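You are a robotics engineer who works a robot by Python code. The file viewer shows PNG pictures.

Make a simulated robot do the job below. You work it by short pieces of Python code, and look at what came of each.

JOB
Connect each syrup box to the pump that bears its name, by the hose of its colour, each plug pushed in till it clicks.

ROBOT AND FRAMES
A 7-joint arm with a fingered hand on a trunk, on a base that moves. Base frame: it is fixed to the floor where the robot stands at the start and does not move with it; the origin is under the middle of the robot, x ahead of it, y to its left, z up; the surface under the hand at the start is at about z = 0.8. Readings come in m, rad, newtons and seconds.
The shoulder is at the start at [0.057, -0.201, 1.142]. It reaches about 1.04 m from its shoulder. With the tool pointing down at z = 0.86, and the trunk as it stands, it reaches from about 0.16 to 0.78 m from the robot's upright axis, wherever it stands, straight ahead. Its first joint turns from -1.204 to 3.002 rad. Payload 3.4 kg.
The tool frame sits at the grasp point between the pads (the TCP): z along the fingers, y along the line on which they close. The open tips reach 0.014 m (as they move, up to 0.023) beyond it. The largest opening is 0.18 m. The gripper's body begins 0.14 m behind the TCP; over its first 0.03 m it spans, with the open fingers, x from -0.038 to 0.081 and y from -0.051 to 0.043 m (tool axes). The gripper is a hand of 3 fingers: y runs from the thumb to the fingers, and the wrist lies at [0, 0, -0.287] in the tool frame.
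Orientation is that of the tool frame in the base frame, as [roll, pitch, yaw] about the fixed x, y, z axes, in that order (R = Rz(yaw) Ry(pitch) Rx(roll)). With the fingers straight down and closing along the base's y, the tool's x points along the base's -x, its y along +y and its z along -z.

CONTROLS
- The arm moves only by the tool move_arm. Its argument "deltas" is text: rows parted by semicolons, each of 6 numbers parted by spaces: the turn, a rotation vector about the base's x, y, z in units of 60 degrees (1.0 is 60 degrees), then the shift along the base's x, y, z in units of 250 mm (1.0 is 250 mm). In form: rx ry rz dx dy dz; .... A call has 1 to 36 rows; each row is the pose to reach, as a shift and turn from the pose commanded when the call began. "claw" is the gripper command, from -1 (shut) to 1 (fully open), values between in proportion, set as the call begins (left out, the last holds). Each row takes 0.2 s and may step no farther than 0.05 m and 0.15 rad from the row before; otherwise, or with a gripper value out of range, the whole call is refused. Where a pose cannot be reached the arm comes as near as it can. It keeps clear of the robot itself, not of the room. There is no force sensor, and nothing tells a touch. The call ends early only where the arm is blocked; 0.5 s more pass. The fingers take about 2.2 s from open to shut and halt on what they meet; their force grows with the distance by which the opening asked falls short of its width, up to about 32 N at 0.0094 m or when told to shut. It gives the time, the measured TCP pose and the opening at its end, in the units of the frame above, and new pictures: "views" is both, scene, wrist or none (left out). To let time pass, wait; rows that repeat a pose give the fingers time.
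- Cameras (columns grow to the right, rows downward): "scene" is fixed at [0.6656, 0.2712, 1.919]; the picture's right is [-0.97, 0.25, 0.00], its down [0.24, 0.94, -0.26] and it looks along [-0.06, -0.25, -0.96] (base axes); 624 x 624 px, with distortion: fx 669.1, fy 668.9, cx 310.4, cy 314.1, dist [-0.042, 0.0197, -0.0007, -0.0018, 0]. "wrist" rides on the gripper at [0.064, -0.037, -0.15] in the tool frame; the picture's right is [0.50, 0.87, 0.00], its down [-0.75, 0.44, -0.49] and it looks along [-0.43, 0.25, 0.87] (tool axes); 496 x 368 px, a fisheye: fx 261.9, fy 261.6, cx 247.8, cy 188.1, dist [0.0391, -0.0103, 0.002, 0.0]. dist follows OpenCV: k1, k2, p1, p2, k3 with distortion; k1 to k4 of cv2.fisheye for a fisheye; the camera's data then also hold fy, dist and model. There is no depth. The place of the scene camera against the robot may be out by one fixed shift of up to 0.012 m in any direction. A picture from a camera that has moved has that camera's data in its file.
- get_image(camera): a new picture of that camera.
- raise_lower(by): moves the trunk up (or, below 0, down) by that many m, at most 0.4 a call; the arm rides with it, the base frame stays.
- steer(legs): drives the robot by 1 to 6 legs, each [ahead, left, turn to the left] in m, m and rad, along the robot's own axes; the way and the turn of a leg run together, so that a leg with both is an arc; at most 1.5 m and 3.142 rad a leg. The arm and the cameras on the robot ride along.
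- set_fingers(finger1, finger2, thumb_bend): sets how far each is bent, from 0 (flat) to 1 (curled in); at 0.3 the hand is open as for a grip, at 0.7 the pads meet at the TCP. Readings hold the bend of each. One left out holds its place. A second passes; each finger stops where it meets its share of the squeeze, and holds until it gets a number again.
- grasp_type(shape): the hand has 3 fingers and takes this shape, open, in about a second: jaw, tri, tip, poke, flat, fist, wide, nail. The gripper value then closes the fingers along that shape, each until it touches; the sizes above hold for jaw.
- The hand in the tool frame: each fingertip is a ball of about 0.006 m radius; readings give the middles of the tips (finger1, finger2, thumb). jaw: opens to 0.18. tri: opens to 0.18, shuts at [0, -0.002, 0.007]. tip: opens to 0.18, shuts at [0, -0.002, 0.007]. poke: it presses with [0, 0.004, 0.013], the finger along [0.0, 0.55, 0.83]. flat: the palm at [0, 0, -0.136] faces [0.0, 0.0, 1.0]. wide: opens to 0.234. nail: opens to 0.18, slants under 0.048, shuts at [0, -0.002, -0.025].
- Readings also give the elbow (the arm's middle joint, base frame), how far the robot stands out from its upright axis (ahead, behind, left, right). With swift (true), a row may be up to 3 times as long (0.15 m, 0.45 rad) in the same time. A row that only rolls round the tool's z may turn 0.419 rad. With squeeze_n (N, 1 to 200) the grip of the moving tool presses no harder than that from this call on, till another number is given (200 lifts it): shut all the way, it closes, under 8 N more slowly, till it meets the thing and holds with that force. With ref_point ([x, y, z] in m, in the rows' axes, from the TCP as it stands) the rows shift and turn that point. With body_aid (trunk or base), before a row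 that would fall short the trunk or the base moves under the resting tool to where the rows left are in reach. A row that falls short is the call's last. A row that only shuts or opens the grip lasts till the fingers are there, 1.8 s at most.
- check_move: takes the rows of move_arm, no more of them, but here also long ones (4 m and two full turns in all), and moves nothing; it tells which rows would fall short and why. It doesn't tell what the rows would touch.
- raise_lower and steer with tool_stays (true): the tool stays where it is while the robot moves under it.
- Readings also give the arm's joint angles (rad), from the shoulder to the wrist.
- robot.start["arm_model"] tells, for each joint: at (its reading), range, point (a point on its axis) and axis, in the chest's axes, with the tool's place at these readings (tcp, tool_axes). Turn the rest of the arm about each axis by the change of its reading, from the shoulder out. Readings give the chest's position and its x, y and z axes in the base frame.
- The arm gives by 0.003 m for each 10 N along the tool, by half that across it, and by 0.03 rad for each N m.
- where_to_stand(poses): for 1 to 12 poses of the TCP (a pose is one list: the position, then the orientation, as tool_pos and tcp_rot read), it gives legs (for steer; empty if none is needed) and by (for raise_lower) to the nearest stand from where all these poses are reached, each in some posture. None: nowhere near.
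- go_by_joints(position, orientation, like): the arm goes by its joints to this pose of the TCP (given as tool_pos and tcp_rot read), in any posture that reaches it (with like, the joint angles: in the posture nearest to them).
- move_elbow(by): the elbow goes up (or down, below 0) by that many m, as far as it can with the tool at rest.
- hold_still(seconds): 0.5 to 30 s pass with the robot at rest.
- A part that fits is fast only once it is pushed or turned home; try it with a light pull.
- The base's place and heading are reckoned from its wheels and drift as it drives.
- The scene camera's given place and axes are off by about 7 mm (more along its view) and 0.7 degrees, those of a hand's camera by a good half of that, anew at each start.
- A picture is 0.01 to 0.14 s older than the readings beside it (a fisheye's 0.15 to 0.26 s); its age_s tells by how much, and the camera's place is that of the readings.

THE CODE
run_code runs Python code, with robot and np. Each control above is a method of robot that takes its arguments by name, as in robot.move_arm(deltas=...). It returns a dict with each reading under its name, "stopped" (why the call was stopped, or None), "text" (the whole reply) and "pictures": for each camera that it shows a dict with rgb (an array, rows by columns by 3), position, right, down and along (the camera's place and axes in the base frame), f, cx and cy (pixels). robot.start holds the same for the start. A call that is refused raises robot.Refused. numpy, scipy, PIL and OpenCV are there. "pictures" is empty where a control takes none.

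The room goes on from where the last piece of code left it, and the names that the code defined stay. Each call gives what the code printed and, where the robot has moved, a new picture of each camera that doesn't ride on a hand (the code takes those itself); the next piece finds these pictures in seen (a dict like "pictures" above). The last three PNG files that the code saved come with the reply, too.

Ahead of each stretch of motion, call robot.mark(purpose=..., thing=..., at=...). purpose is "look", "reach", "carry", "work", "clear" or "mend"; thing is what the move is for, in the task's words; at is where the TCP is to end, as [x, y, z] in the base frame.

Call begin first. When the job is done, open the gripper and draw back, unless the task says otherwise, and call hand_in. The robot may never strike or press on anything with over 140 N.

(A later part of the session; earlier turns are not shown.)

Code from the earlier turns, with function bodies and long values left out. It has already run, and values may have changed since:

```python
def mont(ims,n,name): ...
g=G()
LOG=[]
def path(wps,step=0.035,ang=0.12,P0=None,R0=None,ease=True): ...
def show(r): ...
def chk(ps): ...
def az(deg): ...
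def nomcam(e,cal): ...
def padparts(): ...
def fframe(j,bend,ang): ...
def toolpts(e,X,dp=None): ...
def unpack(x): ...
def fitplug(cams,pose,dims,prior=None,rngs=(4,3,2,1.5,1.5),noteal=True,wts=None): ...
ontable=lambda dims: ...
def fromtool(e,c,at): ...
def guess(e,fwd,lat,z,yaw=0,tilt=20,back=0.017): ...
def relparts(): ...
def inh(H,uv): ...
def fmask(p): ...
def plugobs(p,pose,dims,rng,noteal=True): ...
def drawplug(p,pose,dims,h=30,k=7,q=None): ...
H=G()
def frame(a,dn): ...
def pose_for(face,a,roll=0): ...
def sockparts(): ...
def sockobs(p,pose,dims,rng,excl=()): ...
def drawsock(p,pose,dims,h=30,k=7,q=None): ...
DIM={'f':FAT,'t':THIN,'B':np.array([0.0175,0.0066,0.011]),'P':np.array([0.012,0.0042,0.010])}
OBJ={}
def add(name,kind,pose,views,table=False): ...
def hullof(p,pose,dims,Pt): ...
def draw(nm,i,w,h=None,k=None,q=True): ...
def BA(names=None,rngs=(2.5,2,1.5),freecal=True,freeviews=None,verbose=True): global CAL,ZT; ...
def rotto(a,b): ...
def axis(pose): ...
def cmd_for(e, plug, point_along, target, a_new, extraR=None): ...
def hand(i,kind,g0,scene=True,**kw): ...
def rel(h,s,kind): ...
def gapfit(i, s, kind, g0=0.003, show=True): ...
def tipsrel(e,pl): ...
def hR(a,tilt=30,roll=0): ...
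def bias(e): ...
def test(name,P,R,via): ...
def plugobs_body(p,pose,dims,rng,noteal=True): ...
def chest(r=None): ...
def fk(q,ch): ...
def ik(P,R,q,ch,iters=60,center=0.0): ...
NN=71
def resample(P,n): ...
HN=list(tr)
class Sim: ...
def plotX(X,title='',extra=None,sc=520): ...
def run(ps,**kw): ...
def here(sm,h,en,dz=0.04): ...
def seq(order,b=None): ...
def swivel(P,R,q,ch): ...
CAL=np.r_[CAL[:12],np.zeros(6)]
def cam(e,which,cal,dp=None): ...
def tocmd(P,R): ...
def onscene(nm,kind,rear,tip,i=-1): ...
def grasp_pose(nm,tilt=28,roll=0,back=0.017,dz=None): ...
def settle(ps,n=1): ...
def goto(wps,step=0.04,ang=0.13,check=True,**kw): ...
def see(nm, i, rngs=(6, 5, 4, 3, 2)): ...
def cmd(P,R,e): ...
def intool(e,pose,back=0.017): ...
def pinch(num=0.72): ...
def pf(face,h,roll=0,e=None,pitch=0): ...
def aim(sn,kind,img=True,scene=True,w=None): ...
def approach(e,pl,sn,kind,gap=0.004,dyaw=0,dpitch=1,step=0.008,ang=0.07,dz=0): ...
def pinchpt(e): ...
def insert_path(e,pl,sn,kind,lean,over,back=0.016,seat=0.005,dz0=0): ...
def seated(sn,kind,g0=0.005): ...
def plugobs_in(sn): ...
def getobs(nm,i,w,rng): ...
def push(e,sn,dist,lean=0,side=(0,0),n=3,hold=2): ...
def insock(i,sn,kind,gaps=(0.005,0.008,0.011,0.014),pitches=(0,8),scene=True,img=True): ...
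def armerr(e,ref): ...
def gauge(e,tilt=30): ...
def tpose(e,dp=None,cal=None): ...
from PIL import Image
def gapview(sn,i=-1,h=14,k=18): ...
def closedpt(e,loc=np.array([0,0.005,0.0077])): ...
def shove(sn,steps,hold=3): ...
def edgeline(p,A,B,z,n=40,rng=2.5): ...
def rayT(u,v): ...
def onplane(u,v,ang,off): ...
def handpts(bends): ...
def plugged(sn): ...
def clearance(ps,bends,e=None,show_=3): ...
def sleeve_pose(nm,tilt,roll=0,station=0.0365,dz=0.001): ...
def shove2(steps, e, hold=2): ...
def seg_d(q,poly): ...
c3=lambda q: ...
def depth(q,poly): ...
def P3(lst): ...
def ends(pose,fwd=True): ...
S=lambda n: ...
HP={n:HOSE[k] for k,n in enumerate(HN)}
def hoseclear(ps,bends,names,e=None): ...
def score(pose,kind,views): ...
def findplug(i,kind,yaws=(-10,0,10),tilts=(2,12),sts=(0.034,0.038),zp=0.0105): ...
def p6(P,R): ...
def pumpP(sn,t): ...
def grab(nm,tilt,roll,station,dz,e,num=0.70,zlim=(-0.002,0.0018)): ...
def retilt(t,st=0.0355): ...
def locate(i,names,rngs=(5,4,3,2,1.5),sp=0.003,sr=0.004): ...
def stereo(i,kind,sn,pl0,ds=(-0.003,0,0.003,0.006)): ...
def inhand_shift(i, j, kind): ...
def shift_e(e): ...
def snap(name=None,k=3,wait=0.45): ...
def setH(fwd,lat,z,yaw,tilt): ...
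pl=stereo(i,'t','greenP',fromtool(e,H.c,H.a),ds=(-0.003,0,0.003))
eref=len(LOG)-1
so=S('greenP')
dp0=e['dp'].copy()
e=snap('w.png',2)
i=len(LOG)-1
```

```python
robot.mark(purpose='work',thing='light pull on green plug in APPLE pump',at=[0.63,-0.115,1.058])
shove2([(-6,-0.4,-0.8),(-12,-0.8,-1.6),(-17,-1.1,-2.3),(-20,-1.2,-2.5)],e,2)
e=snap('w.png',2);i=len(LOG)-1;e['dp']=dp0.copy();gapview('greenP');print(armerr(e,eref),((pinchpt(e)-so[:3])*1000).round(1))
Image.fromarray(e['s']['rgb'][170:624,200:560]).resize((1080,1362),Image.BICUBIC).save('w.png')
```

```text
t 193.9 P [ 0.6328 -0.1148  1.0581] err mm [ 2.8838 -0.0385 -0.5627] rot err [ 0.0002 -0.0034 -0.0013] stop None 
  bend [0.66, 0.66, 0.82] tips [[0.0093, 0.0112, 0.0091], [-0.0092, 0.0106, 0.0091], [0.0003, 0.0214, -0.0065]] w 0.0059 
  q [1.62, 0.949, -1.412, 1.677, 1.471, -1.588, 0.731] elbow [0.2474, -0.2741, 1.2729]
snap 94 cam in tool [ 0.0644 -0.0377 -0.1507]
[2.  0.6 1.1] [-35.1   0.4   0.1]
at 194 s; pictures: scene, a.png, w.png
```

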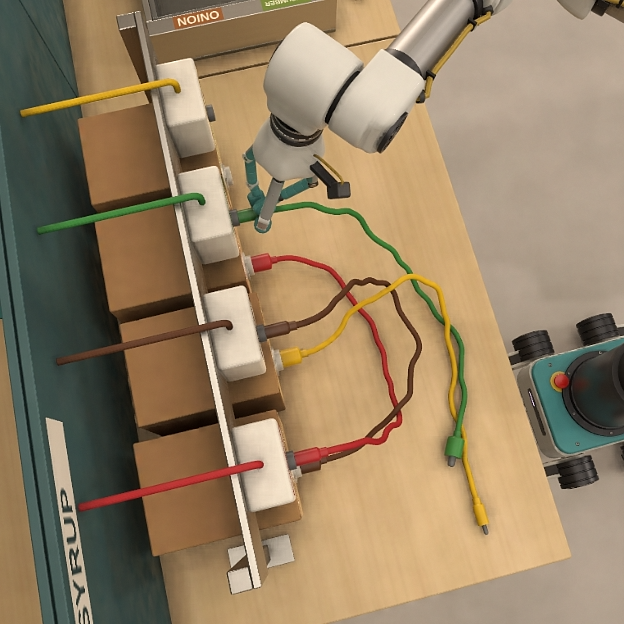

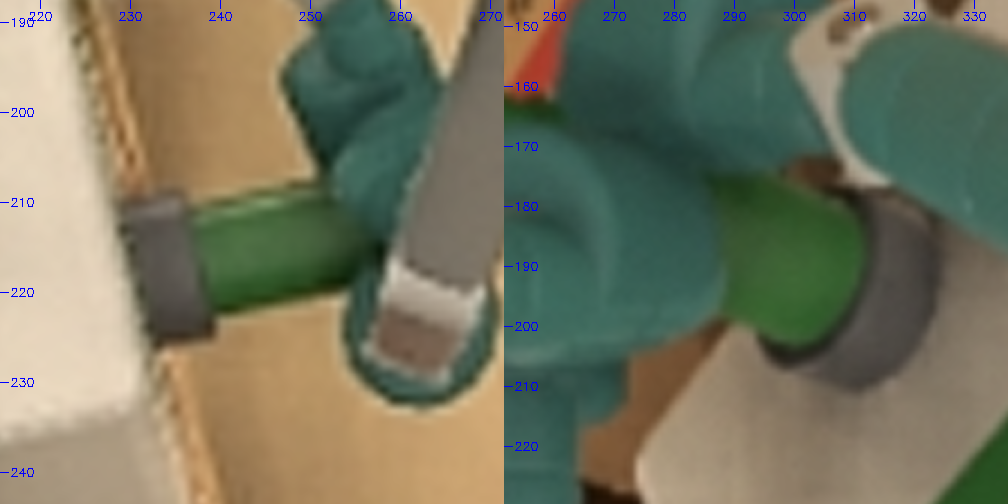

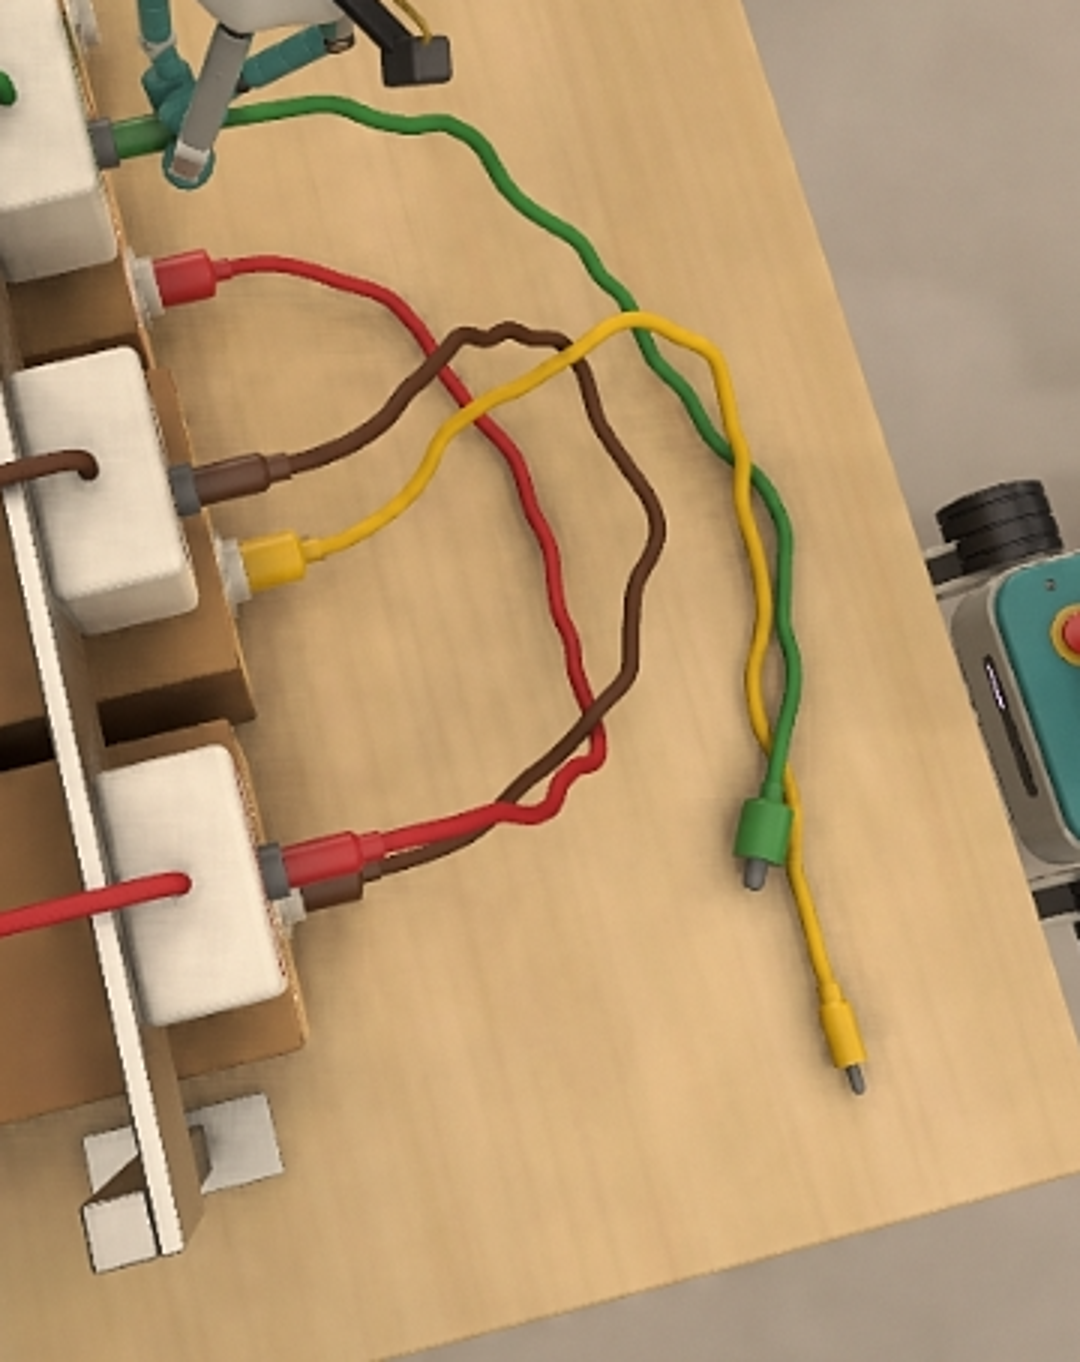

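```python
plugged('greenP')
ps_=cam(LOG[94],'s',CAL);c3=lambda q:(200+(q[0]+.5)/3-.5,170+(q[1]+.5)/3-.5)
pw=cam(LOG[87],'w',CAL);wr=np.array([(520,330),(470,315),(410,275),(355,235),(330,195),(305,175),(280,168),(262,150),(250,165),(240,215),(222,270),(215,330),(225,420)])/2
for q in [(440,830),(490,812),(525,815),(550,805),(570,775),(595,760),(600,740),(580,690),(560,620)]: print('r',q,depth(q,wr))
pw=cam(LOG[93],'w',CAL);wg=np.array([(490,330),(440,308),(380,285),(310,250),(270,210),(230,165),(190,145),(178,105),(185,50),(175,0)])/2
for q in [(270,110),(330,103),(380,120),(450,125),(480,145),(510,195),(575,235),(615,290)]: print('g',q,depth(q,wg))
onscene('gf3','f',(454.5,437),(451,466),94);OBJ['gf3']['pose'],_=fitplug([ps_],S('gf3'),DIM['f'],ontable(DIM['f']),rngs=(3,2,1.5))
onscene('yt3','t',(478.5,504),(486,534),94);OBJ['yt3']['pose'],_=fitplug([ps_],S('yt3'),DIM['t'],ontable(DIM['t']),rngs=(3,2,1.5))
mont([draw(n,94,'s',28,10) for n in ('gf3','yt3')],2,'a.png')
```

```text
r (440, 830) (array([0.616, 0.222, 1.042]), np.float64(0.1))
r (490, 812) (array([0.591, 0.218, 1.016]), np.float64(0.3))
r (525, 815) (array([0.574, 0.222, 0.996]), np.float64(0.0))
r (550, 805) (array([0.558, 0.219, 0.97 ]), np.float64(0.0))
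r (570, 775) (array([0.539, 0.205, 0.924]), np.float64(0.2))
r (595, 760) (array([0.529, 0.203, 0.948]), np.float64(0.0))
r (600, 740) (array([0.514, 0.19 , 0.888]), np.float64(0.5))
r (580, 690) (array([0.515, 0.161, 0.874]), np.float64(0.0))
r (560, 620) (array([0.514, 0.121, 0.864]), np.float64(0.0))
g (270, 110) (array([ 0.608, -0.131,  1.022]), np.float64(0.1))
g (330, 103) (array([ 0.58 , -0.121,  1.036]), np.float64(0.0))
g (380, 120) (array([ 0.552, -0.129,  0.984]), np.float64(0.0))
g (450, 125) (array([ 0.518, -0.12 ,  0.98 ]), np.float64(0.0))
g (480, 145) (array([ 0.475, -0.172,  0.814]), np.float64(0.1))
g (510, 195) (array([ 0.502, -0.068,  1.   ]), np.float64(2.5))
g (575, 235) (array([ 0.435, -0.105,  0.81 ]), np.float64(0.0))
g (615, 290) (array([ 0.42 , -0.068,  0.804]), np.float64(8.9))
fit [0.4368 0.2669 0.8132] [61.0976  0.2492] n [81] rms 0.76
fit [0.4181 0.3813 0.8083] [91.067   0.0038] n [77] rms 0.93
at 194 s; pictures: a.png
```

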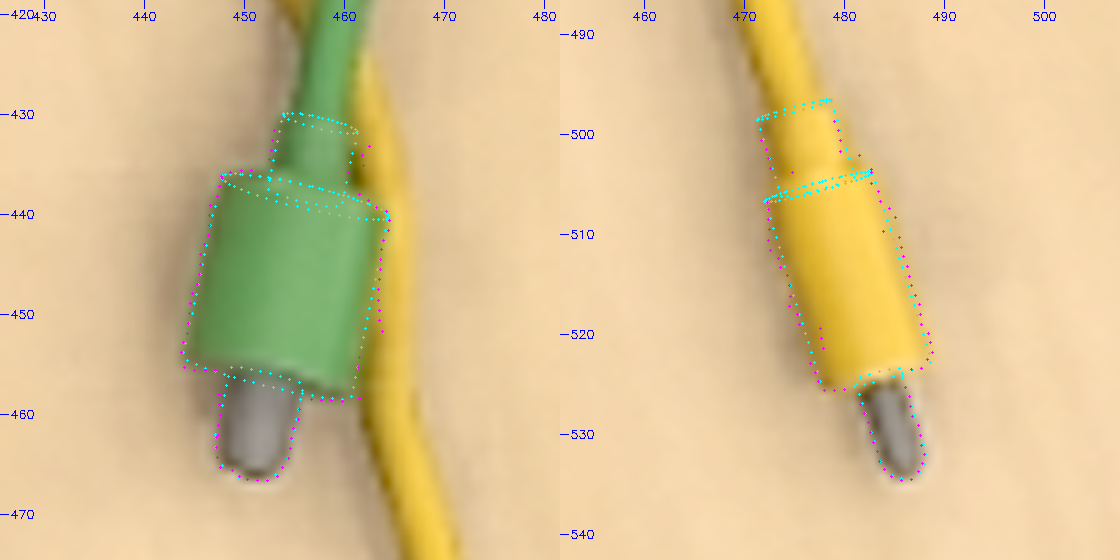

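```python
HB=np.vstack([ends(S('colaB')),P3([(470,835,.842),(510,795,.84),(560,750,.835),(600,715,.83),(632,665,.82),(633,595,.812),(657,530,.81),(640,485,.815),(600,420,.83),(580,365,.848),(560,340,.87),(515,330,.93),(490,340,.96),(462,335,.985),(420,390,1.02),(375,430,1.04)]),ends(S('colaP'),False)])
HR=np.vstack([ends(S('berryB')),P3([(300,272,.845),(385,295,.83),(440,365,.815),(480,420,.808),(515,460),(550,545),(560,620,.807),(580,690,.815),(600,740,.84),(595,760,.87),(570,775,.92),(550,805,.965),(525,815,.995),(490,812,1.016),(440,830,1.04)]),ends(S('berryP'),False)])
HG=np.vstack([ends(S('gf3')),P3([(785,750,.814),(793,680,.808),(782,630),(785,530),(755,470),(715,440),(685,390,.806),(650,360,.81),(630,300,.825),(605,280,.84),(575,235,.865),(510,195,.915),(480,145,.945),(450,125,.965),(380,120,1.005),(330,103,1.03),(270,110,1.045)]),ends(S('greenP'),False)])
HY=np.vstack([ends(S('lemonB')),P3([(380,520,.845),(420,480,.845),(445,435,.845),(490,400,.85),(540,378,.855),(578,352,.858),(630,320,.855),(680,333,.85),(712,355,.843),(728,415,.828),(742,470,.815),(748,525,.808),(762,600),(753,690),(770,750),(793,800),(795,875)]),ends(S('yt3'),False)])
X=[]
for n,Hh in zip(HN,(HB,HR,HG,HY)): Q,L=resample(Hh,NN);X.append(Q);HP[n]=Q;print(n,round(L,3))
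X=np.array(X);mont([plotX(X,'traced')],1,'b.png')
eF=LOG[92];BN=(0.6,0.6,0.84)
Pg,Rg=sleeve_pose('gf3',16,13,station=0.0378,dz=0.0015);Pc,Rc_=cmd(Pg,Rg,eF);Ph=Pc-Rc_[:,2]*0.032
wps=[(g.P+[-0.008,0,0.032],g.R),(np.array([0.535,-0.04,1.095]),hR(az(14),9,2)),(np.array([0.44,0.09,1.02]),hR(az(38),9,7)),(np.array([0.418,0.185,0.91]),hR(az(57),14,12)),(Ph,Rc_)]
ps=settle(path(wps,0.046,0.13),2);print(len(ps));clearance(ps,BN,eF);hoseclear(ps[1:],BN,['brown','red','green'],eF);hoseclear([(Pc,Rc_)],BN,['brown','red','yellow'],eF);r=chk(ps+[(Pc,Rc_)])
```

```text
brown 0.767
red 0.744
green 0.747
yellow 0.721
17
clear mm [('pluggreenP', np.float64(18.2), 'row', 0, 'pt', 35), ('pumpgreenP', np.float64(31.8), 'row', 0, 'pt', 11), ('table', np.float64(35.1), 'row', 15, 'pt', 35), ('greenP', np.float64(35.7), 'row', 0, 'pt', 17)]
hoses {'brown': (44, 'row', 14, 'pt', 29), 'red': (28, 'row', 14, 'pt', 27), 'green': (29, 'row', 0, 'pt', 35)}
hoses {'brown': (39, 'row', 0, 'pt', 27), 'red': (20, 'row', 0, 'pt', 23), 'yellow': (9, 'row', 0, 'pt', 17)}
every row is in reach
fingertips at the last pose, as now bent (base frame): [[0.409, 0.247, 0.818], [0.424, 0.239, 0.814], [0.422, 0.246, 0.833]]
at 194 s; pictures: scene, b.png
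```

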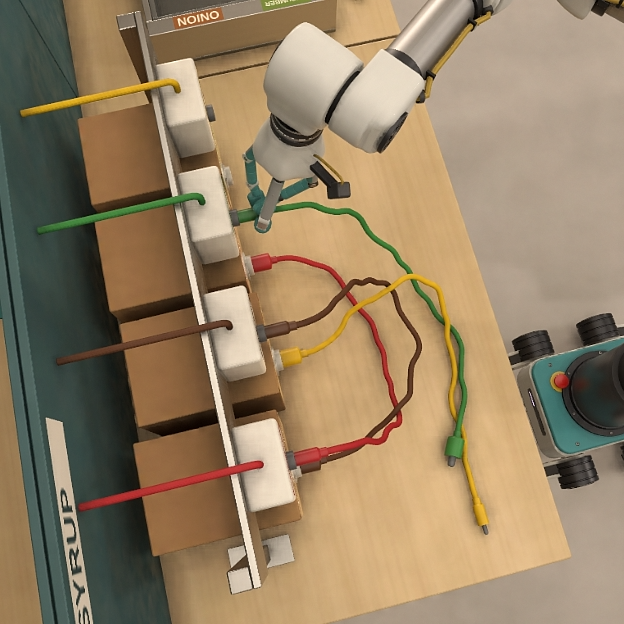

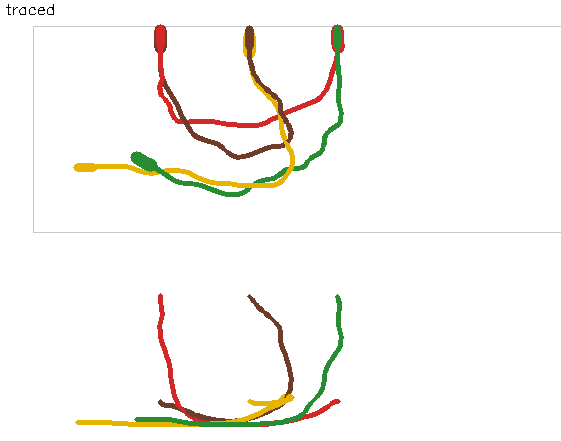

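```python
robot.mark(purpose='clear',thing='green hose plug in APPLE pump',at=[0.622,-0.115,1.09])
g.last=robot.set_fingers(finger1=0.6,finger2=0.6,thumb_bend=0.84);show(g.last)
robot.mark(purpose='reach',thing='green hose, fat plug',at=Pc.round(3).tolist())
run(ps)
e=snap('w.png',2);i=len(LOG)-1
see('gf3',i);BA(['gf3'],freecal=False,freeviews=[i])
mont([draw('gf3',i,'w',42,8)],1,'a.png')
```

```text
t 194.8 P [ 0.6306 -0.114   1.0573] err mm [ 0.6838  0.7615 -1.3627] rot err [ 0.0002 -0.0034 -0.0013] stop None 
  bend [0.59, 0.59, 0.84] tips [[0.0255, 0.0156, 0.0087], [-0.025, 0.0157, 0.008], [-0.0003, 0.0252, -0.0092]] w 0.0168 
  q [1.621, 0.949, -1.412, 1.677, 1.473, -1.59, 0.731] elbow [0.2474, -0.2741, 1.2729]
t 198.4 P [0.4105 0.2199 0.8506] err mm [-1.8218  0.2901 -1.6223] rot err [0.0008 0.0023 0.0007] stop None 
  bend [0.6, 0.6, 0.84] tips [[0.0242, 0.015, 0.0081], [-0.0254, 0.0152, 0.0073], [-0.0003, 0.0252, -0.0092]] w 0.0175 
  q [1.244, 0.747, -1.557, 2.185, 1.323, -1.197, 0.394] elbow [0.2822, -0.2158, 1.1495]
snap 95 cam in tool [ 0.0644 -0.037  -0.1519]
fit [0.4367 0.2674 0.8131] [59.6283 -0.1988] n [70] rms 1.23
gf3 moved by [-0.1  0.6 -0.1]
rms px 0.4829907161050776 149
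95 [-0.0001 -0.     -0.      0.0001 -0.0002 -0.0001]
gf3 [0.4369 0.267  0.8132] [61.  -0.2] sd [0.2 0.3 0.4] [0.4 0.8]
at 198 s; pictures: scene, w.png, a.png
```

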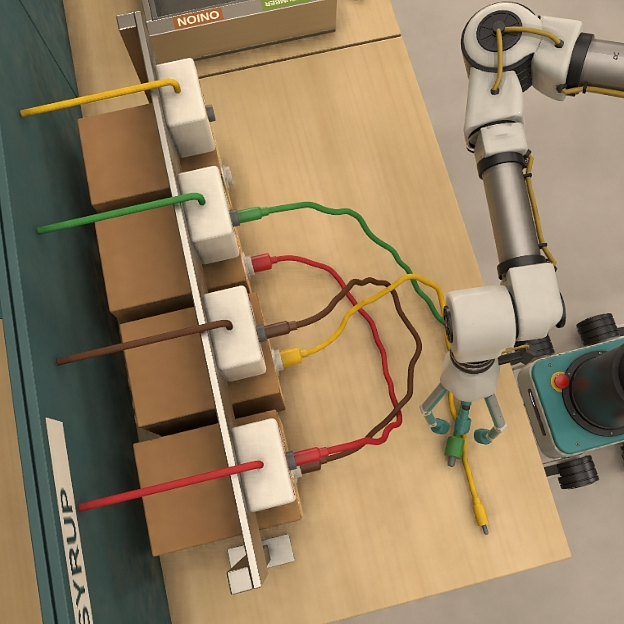

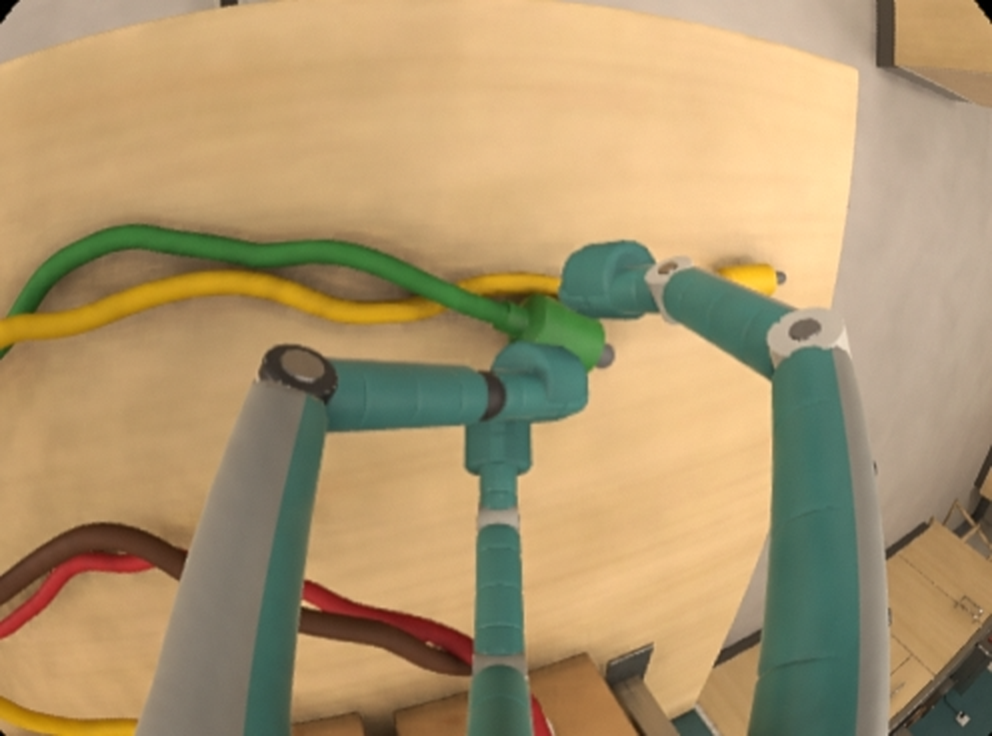

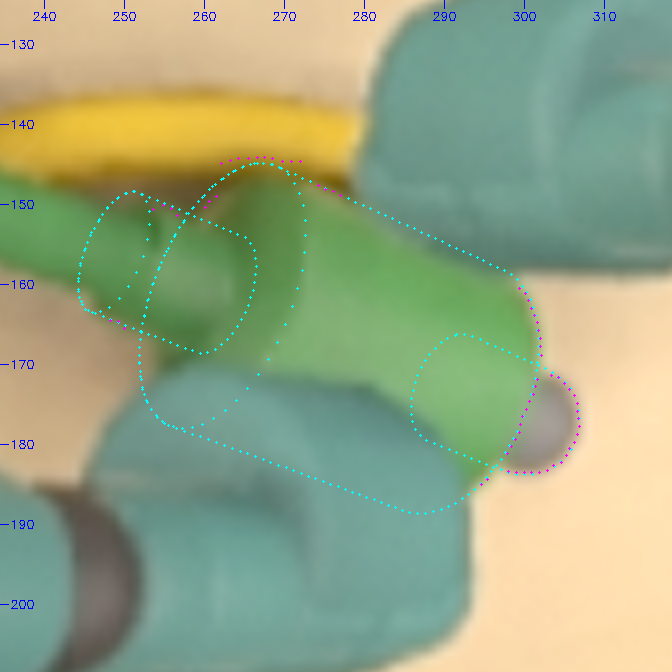

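```python
e=grab('gf3',16,13,0.0374,0.0003,e,num=0.702,zlim=(-0.0015,0.003))
```

```text
clear mm [('table', np.float64(3.9), 'row', 4, 'pt', 35), ('plugcolaB', np.float64(158.2), 'row', 4, 'pt', 23), ('plugcolaP', np.float64(174.2), 'row', 4, 'pt', 57), ('plugberryP', np.float64(181.0), 'row', 4, 'pt', 57)]
t 199.7 P [0.4132 0.2311 0.82  ] err mm [-1.2117  1.2673 -0.7355] rot err [-0.0013 -0.0019 -0.0011] stop None 
  bend [0.6, 0.6, 0.84] tips [[0.0242, 0.015, 0.0081], [-0.0254, 0.0152, 0.0073], [-0.0003, 0.0252, -0.0092]] w 0.0175 
  q [1.211, 0.705, -1.599, 2.126, 1.269, -1.154, 0.387] elbow [0.2875, -0.2023, 1.1358]
snap 96 cam in tool [ 0.0612 -0.0367 -0.1507]
tips in plug frame mm [[-27.9, 21.9, 7.2], [-28.0, -26.7, -3.0], [-22.9, -6.3, 20.8]] radial [23.  26.9 21.7]
first contact point [-35.8  -1.4   0.5]
t 201.0 P [0.415  0.2314 0.8208] err mm [0.5883 1.5673 0.0645] rot err [ 0.0031 -0.002  -0.0009] stop None 
  bend [0.68, 0.68, 0.84] tips [[0.0104, 0.0041, 0.0098], [-0.0085, 0.0036, 0.0101], [-0.0003, 0.0252, -0.0092]] w 0.0155 
  q [1.211, 0.709, -1.595, 2.128, 1.271, -1.15, 0.386] elbow [0.284, -0.204, 1.1394]
snap 97 cam in tool [ 0.0627 -0.0382 -0.1522]
score 67
tips in plug frame mm [[-38.4, 10.6, 4.1], [-37.4, -7.7, -0.6], [-20.9, -3.8, 24.3]] radial [11.4  7.7 24.6]
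in tool: fwd 0.0238 lat 0.0024 z 0.0156 | yaw 4.1 tilt 11.9
at 201 s; pictures: scene, w.png, a.png
```

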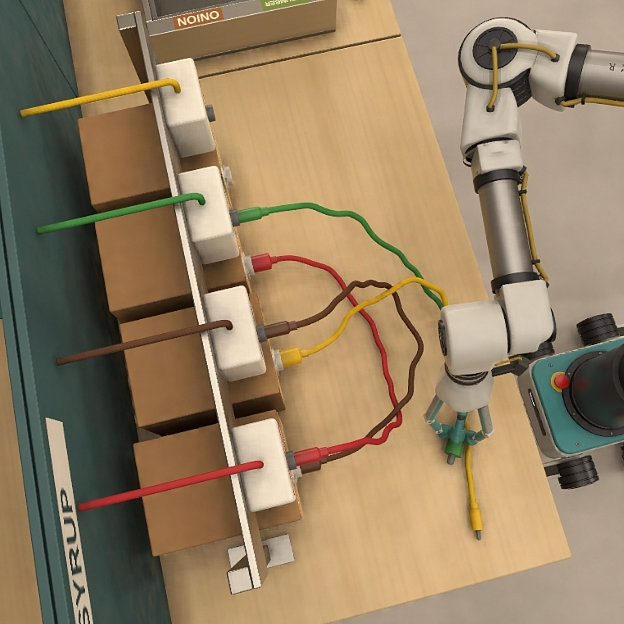

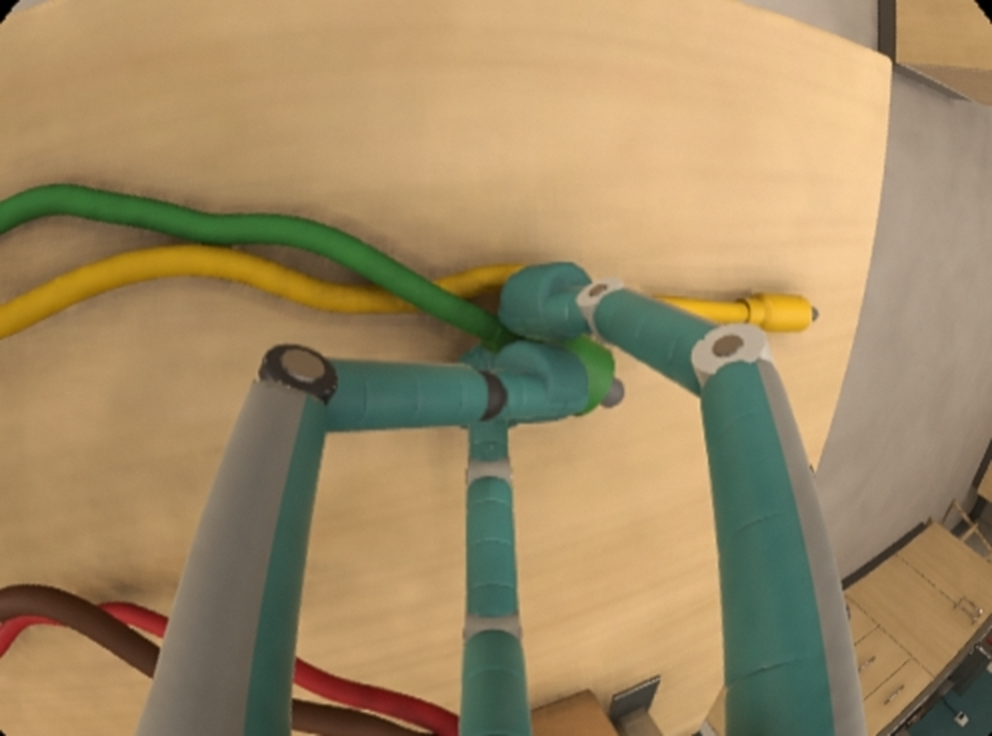

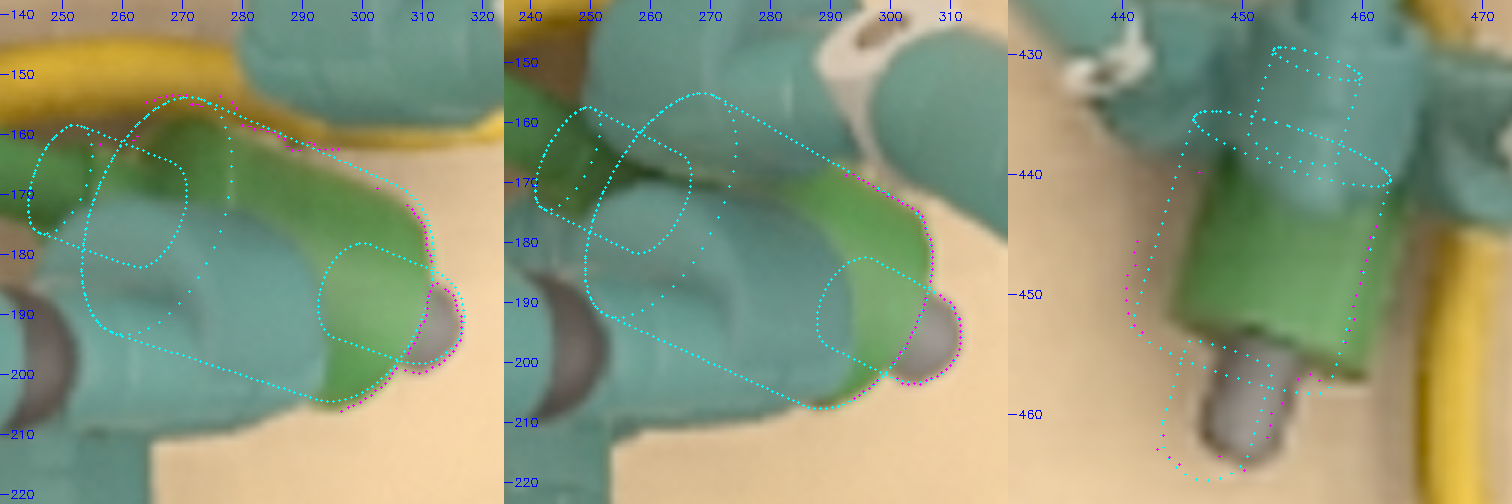

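```python
b6=Sim(X,lg=0.105,mu=0.3)
for h,en,sn in [(0,'f','colaB'),(0,'t','colaP'),(1,'f','berryB'),(1,'t','berryP'),(3,'f','lemonB'),(2,'t','greenP')]: b6.pin[(h,en)]=(S(sn)[:3].copy(),np.array([1.,0,0]))
b6.pin[(2,'f')]=(S('gf3')[:3].copy(),axis(S('gf3')));b6.run(0.4)
W=[([0.435,0.25,0.87],54),([0.44,0.18,0.95],32),([0.445,0.05,1.0],-5),([0.45,-0.14,0.985],-38),([0.52,-0.285,0.91],-25),([0.61,-0.295,0.86],-5),([0.651,-0.29,0.849],0)]
sm=b6.copy();ims=[plotX(sm.X,'start',sc=440)]
for a,b in ((0,3),(3,4),(4,7)):
    sm.move('green','f',W[a:b],0.2);ims.append(plotX(sm.X,str(b),sc=440));print(sm.X[3,-1].round(3),sm.X[...,0].min().round(3))
mont(ims,2,'b.png');b7=sm
retilt(10,0.0375);so=S('greenB')
pit=[0,-6,-12,-10,-3,0,0];rl=[11,5,0,0,0,0,0]
wps=[pf(w[0],w[1],r_,e,p_) for w,p_,r_ in zip(W,pit,rl)]
ps=settle(path(wps,0.035,0.12),2);print(len(ps));BN=(0.69,0.69,0.84);clearance(ps,BN,e);hoseclear(ps,BN,['brown','red'],e);r=chk(ps)
```

```text
[0.444 0.382 0.81 ] 0.302
[0.444 0.382 0.81 ] 0.302
[0.444 0.382 0.81 ] 0.302
28
clear mm [('table', np.float64(25.3), 'row', 0, 'pt', 35), ('greenB', np.float64(43.3), 'row', 26, 'pt', 53), ('boxgreenB', np.float64(55.4), 'row', 26, 'pt', 23), ('lemonP', np.float64(59.7), 'row', 26, 'pt', 54)]
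hoses {'brown': (52, 'row', 0, 'pt', 27), 'red': (33, 'row', 0, 'pt', 23)}
every row is in reach
fingertips at the last pose, as now bent (base frame): [[0.609, -0.276, 0.85], [0.61, -0.294, 0.851], [0.627, -0.284, 0.873]]
at 201 s; pictures: scene, b.png
```

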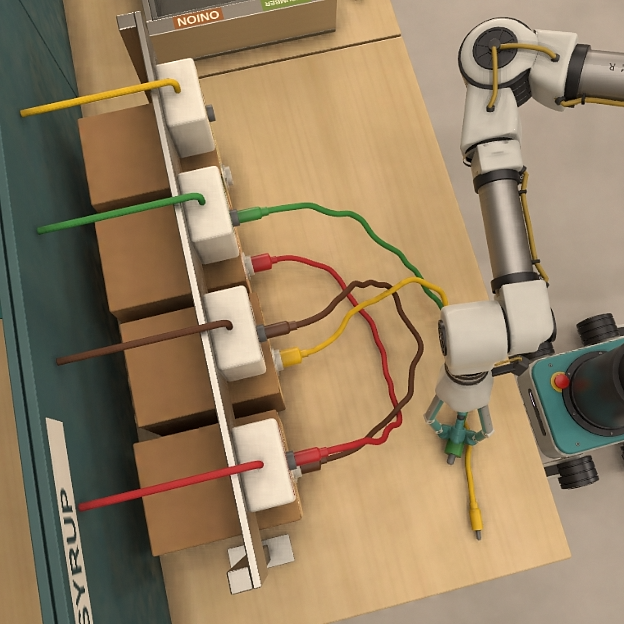

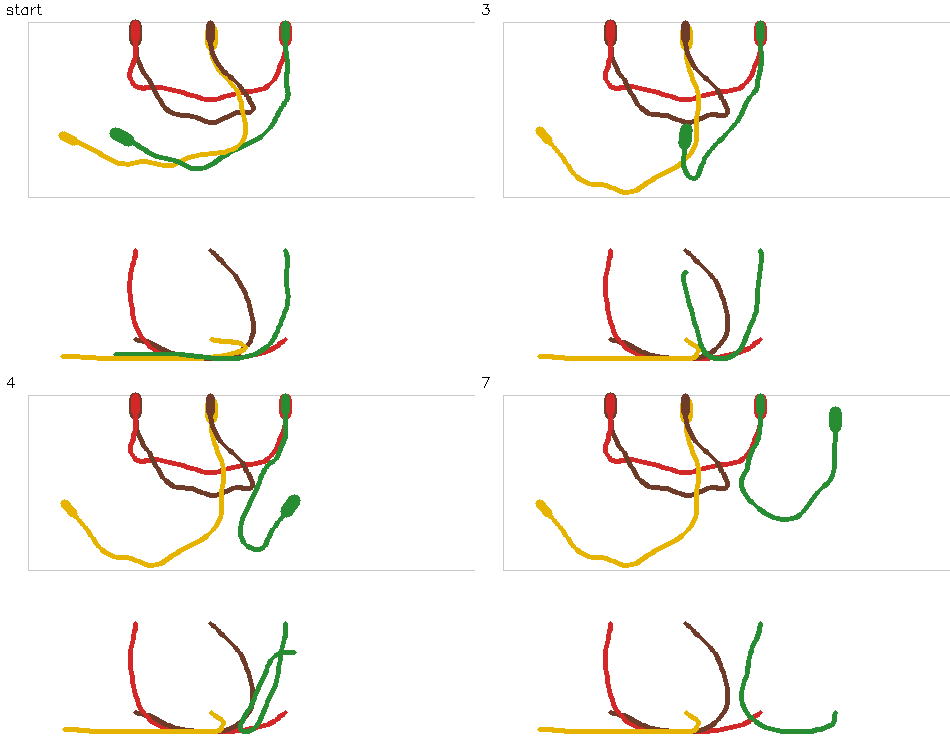

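```python
robot.mark(purpose='carry',thing='green hose, fat plug to APPLE box',at=[0.606,-0.285,0.858])
ps=settle(path(wps[:4],0.033,0.11),1);run(ps)
e=snap('w.png',2);i=len(LOG)-1;pl=findplug(i,'f',yaws=(-5,5,15),tilts=(2,12),sts=(0.036,0.039),zp=0.0095)
```

```text
t 205.3 P [ 0.4141 -0.1122  1.0028] err mm [-0.4281 -1.0888 -0.6706] rot err [-0.0089 -0.     -0.002 ] stop None 
  bend [0.67, 0.68, 0.84] tips [[0.0111, 0.004, 0.0097], [-0.0089, 0.0053, 0.0097], [-0.0003, 0.0252, -0.0092]] w 0.0151 
  q [1.545, 1.293, -1.408, 2.264, 1.62, -1.677, 1.566] elbow [0.1331, -0.3403, 1.2577]
snap 98 cam in tool [ 0.0646 -0.0363 -0.1512]
score 60
tips in plug frame mm [[-37.7, 9.3, -0.7], [-36.9, -10.7, -0.4], [-18.8, -2.4, 20.4]] radial [ 9.3 10.7 20.5]
in tool: fwd 0.0249 lat -0.0023 z 0.0112 | yaw -1.3 tilt 5.7
at 205 s; pictures: scene, w.png
```

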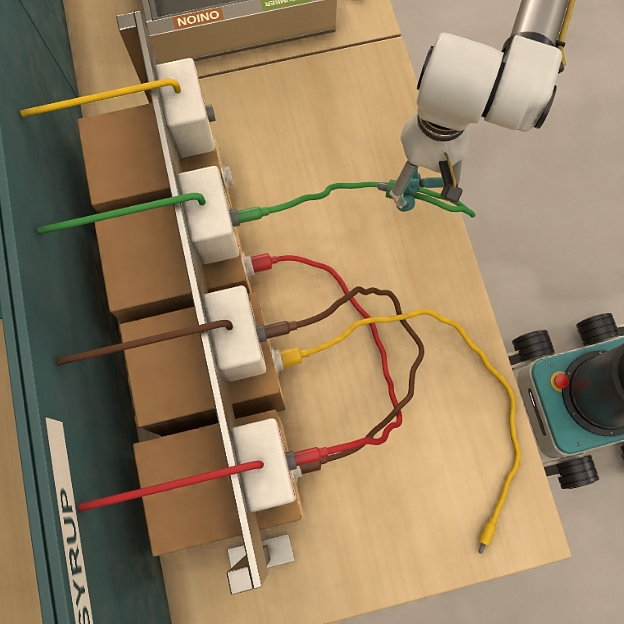

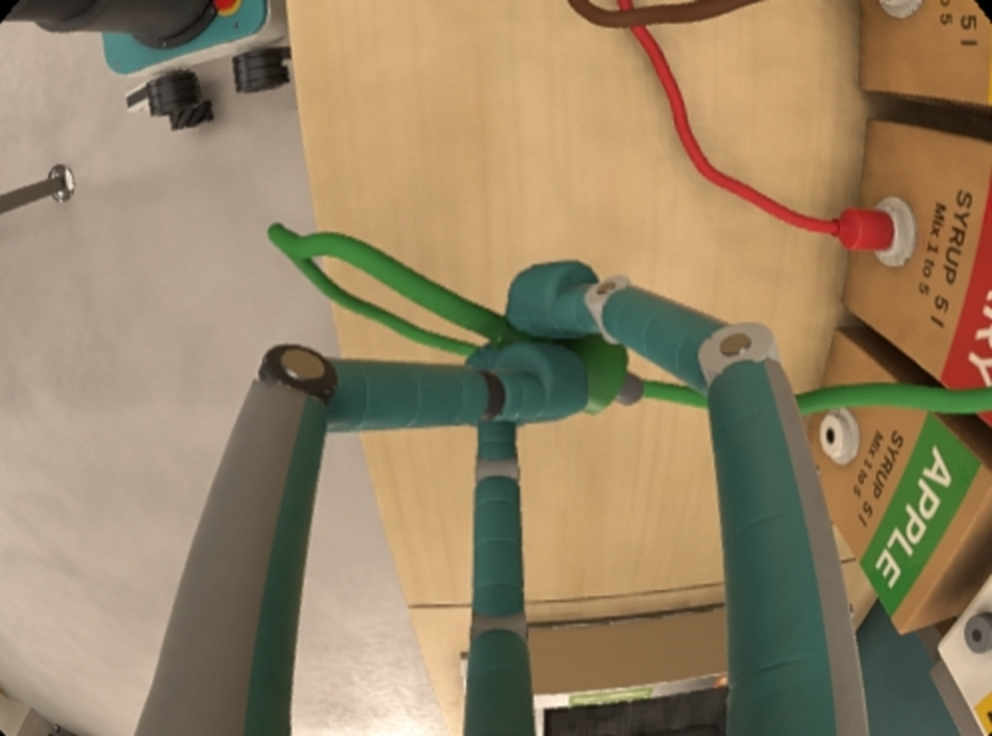

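```python
so=S('greenB');so[3:]=0
wps=[pf((0.52,-0.285,0.92),-25,0,e,-3),pf((0.605,-0.30,0.865),-6,0,e,0),pf(so[:3]-[0.017+0.013,0,0],0,0,e,0)]
ps=settle(path(wps,0.033,0.11),2);clearance(ps,BN,e);clearance([pf(so[:3]+[0.009,0,0],0,0,e)],BN,e);r=chk(ps)
if 'every row' in r['text']:
    run(ps)
    e=snap('w.png',2);i=len(LOG)-1;pl=findplug(i,'f',yaws=(-5,5,15),tilts=(2,12),sts=(0.036,0.039),zp=0.0095)
    locate(i,['greenB','in_berryB'],rngs=(4,3,2,1.5),sp=0.002)
    OBJ['greenB']['views']=[(0,'s'),(0,'w'),(19,'w'),(i,'s'),(i,'w')];BA(['greenB'],rngs=(2,1.5),freecal=False,freeviews=[]);S('greenB')[3:]=0
    pl=stereo(i,'f','greenB',fromtool(e,H.c,H.a),ds=(-0.003,0,0.003))
```

```text
clear mm [('greenB', np.float64(42.3), 'row', 12, 'pt', 53), ('table', np.float64(45.3), 'row', 12, 'pt', 35), ('lemonP', np.float64(48.2), 'row', 12, 'pt', 54), ('boxgreenB', np.float64(53.2), 'row', 12, 'pt', 5)]
clear mm [('greenB', np.float64(3.6), 'row', 0, 'pt', 53), ('lemonP', np.float64(10.1), 'row', 0, 'pt', 54), ('boxgreenB', np.float64(14.2), 'row', 0, 'pt', 5), ('pumplemonP', np.float64(17.5), 'row', 0, 'pt', 57)]
every row is in reach
fingertips at the last pose, as now bent (base frame): [[0.609, -0.276, 0.849], [0.61, -0.296, 0.849], [0.628, -0.287, 0.87]]
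t 208.4 P [ 0.6055 -0.2854  0.8589] err mm [ 1.3977  1.6256 -0.3026] rot err [-0.0026 -0.0017  0.0038] stop None 
  bend [0.67, 0.68, 0.84] tips [[0.0111, 0.004, 0.0097], [-0.0089, 0.0053, 0.0097], [-0.0003, 0.0252, -0.0092]] w 0.0151 
  q [1.4, 1.056, -1.564, 1.367, 1.473, -1.286, 0.344] elbow [0.2086, -0.2959, 1.2136]
snap 99 cam in tool [ 0.0627 -0.0376 -0.1506]
score 46
tips in plug frame mm [[-38.2, 8.4, -0.1], [-36.9, -11.6, 0.1], [-23.2, -3.1, 24.0]] radial [ 8.4 11.6 24.2]
in tool: fwd 0.0243 lat -0.0026 z 0.0156 | yaw 0.2 tilt 16.7
dp [ 0.01  0.18 -0.17] [-0.5 -2.5  0.1] [('greenB', 171), ('in_berryB', 71)]
rms px 0.44999565220072557 323
greenB [ 0.6804 -0.2902  0.849 ] [0.4 0. ] sd [0.2 0.2 0.3] [0.5 0.1]
[(83, np.float64(-8.4)), (84, np.float64(-8.3)), (83, np.float64(-8.3))]
face [-29.3  -0.6  -8.3] pin ball [-18.4  -0.7 -10.6] tip gap 12.6 yaw,pitch [ -0.7 -11.8]
tips in plug frame mm [[-38.8, 8.9, 0.2], [-37.7, -11.1, 0.4], [-24.4, -2.8, 24.5]] radial [ 8.9 11.1 24.7]
in tool: fwd 0.0248 lat -0.0024 z 0.0164 | yaw -0.4 tilt 17.5
at 208 s; pictures: scene, w.png, a.png
```

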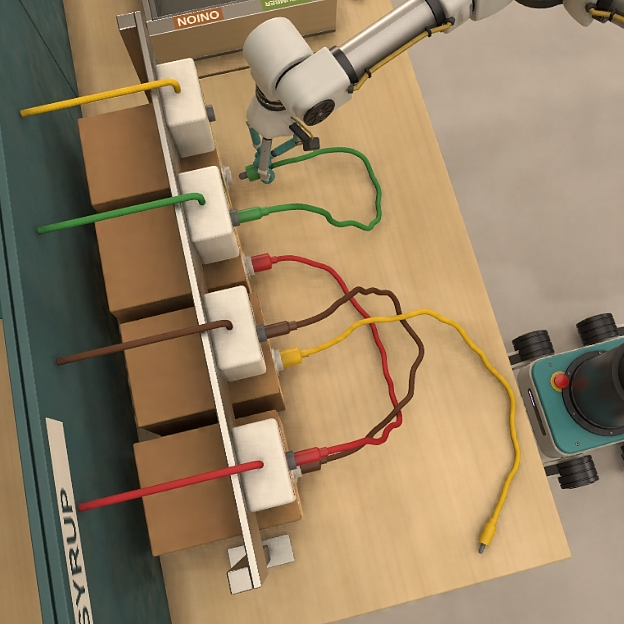

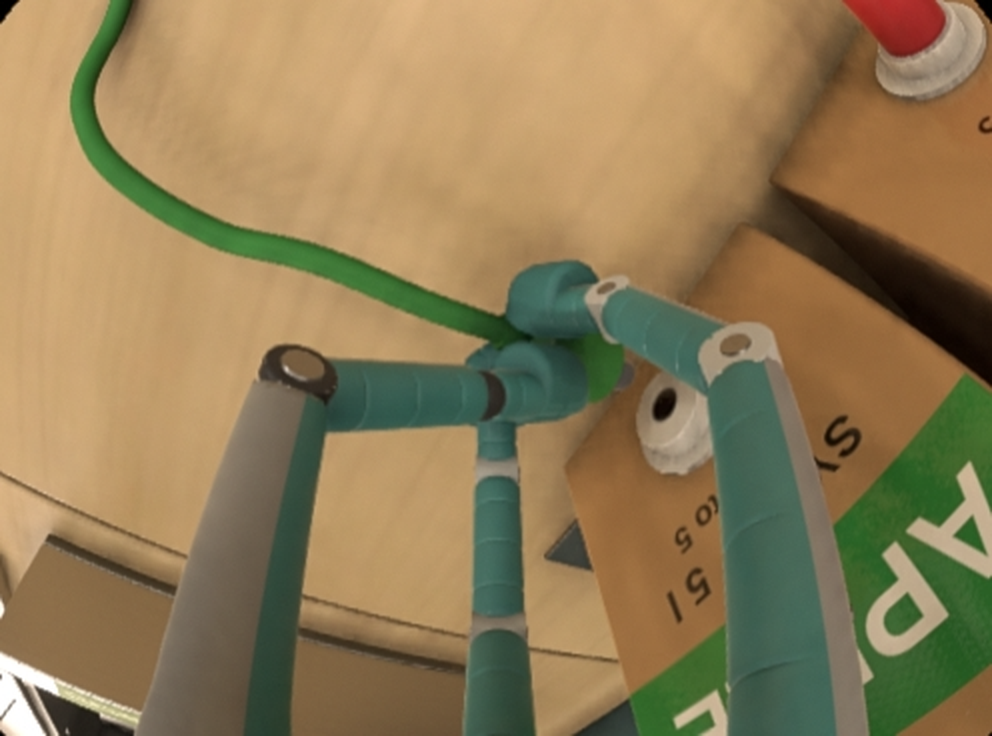

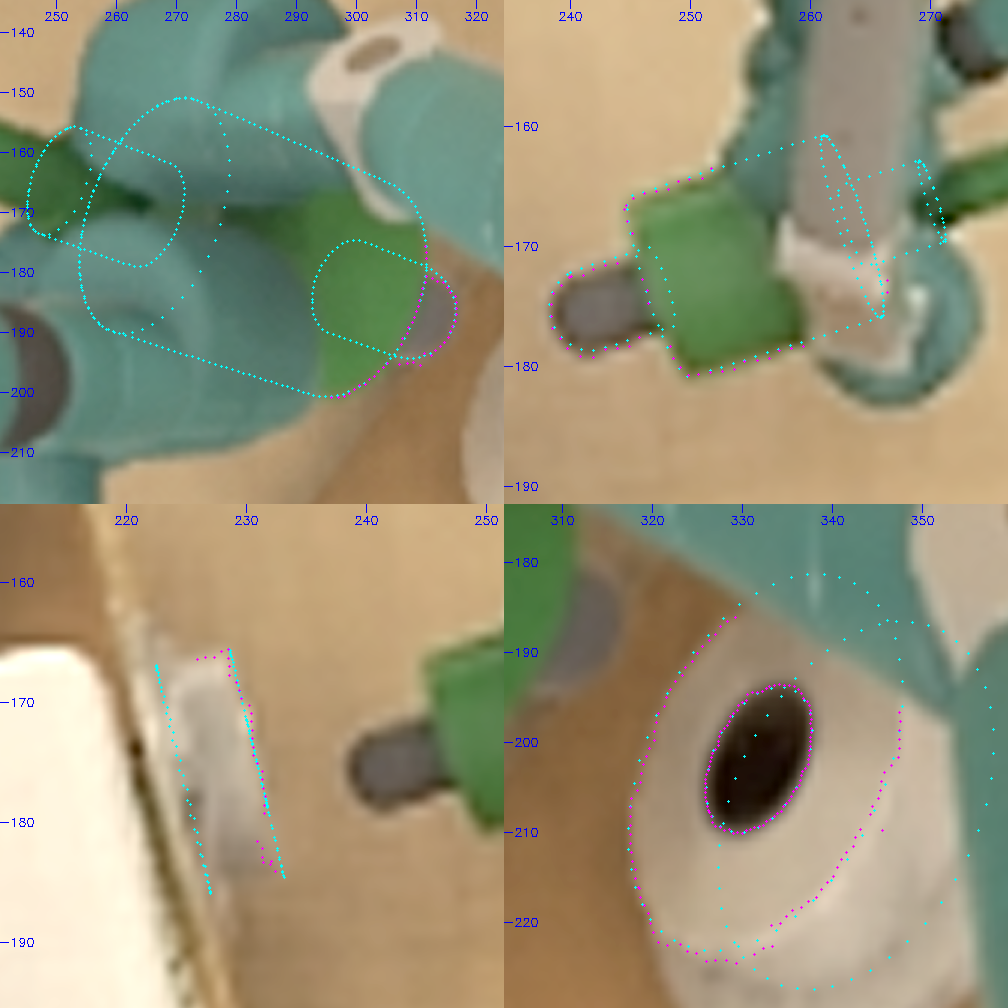

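```python
approach(e,pl,'greenB','f',gap=0.0035,dpitch=0.0,step=0.007,ang=0.06,dz=0.0005)
e=snap('w.png',2);i=len(LOG)-1;e['dp']=LOG[i-1]['dp'].copy()
pl=findplug(i,'f',yaws=(0,),tilts=(17,22,27),sts=(0.038,),zp=0.0095)
locate(i,['greenB','in_berryB'],rngs=(3,2,1.5),sp=0.002)
pl=stereo(i,'f','greenB',fromtool(e,H.c,H.a),ds=(-0.003,0,0.003))
```

```text
t 210.0 P [ 0.6103 -0.2864  0.8589] err mm [0.1166 0.5271 0.0674] rot err [ 0.0036 -0.0022 -0.0002] stop None 
  bend [0.67, 0.68, 0.84] tips [[0.0111, 0.004, 0.0097], [-0.0089, 0.0053, 0.0097], [-0.0003, 0.0252, -0.0092]] w 0.0151 
  q [1.33, 1.196, -1.548, 1.569, 1.344, -1.054, 0.442] elbow [0.1601, -0.3243, 1.2124]
snap 100 cam in tool [ 0.062  -0.0362 -0.151 ]
score 39
tips in plug frame mm [[-38.4, 8.8, 0.8], [-37.3, -11.2, 0.9], [-24.4, -3.1, 25.3]] radial [ 8.9 11.2 25.5]
in tool: fwd 0.0242 lat -0.0025 z 0.0171 | yaw -0.5 tilt 18.4
dp [-0.38  0.07  0.23] [ 0.1 -1.6 -0.5] [('greenB', 109), ('in_berryB', 55)]
[(86, np.float64(-0.2)), (85, np.float64(-0.2)), (86, np.float64(-0.2))]
face [-21.6   0.3  -0.2] pin ball [-10.5   0.6  -0.5] tip gap 4.5 yaw,pitch [ 1.4 -1.2]
tips in plug frame mm [[-37.8, 9.1, 0.1], [-37.1, -10.9, 0.4], [-24.1, -3.0, 24.8]] radial [ 9.1 10.9 24.9]
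in tool: fwd 0.0239 lat -0.0026 z 0.0165 | yaw -1.6 tilt 18.8
at 210 s; pictures: scene, w.png, a.png
```

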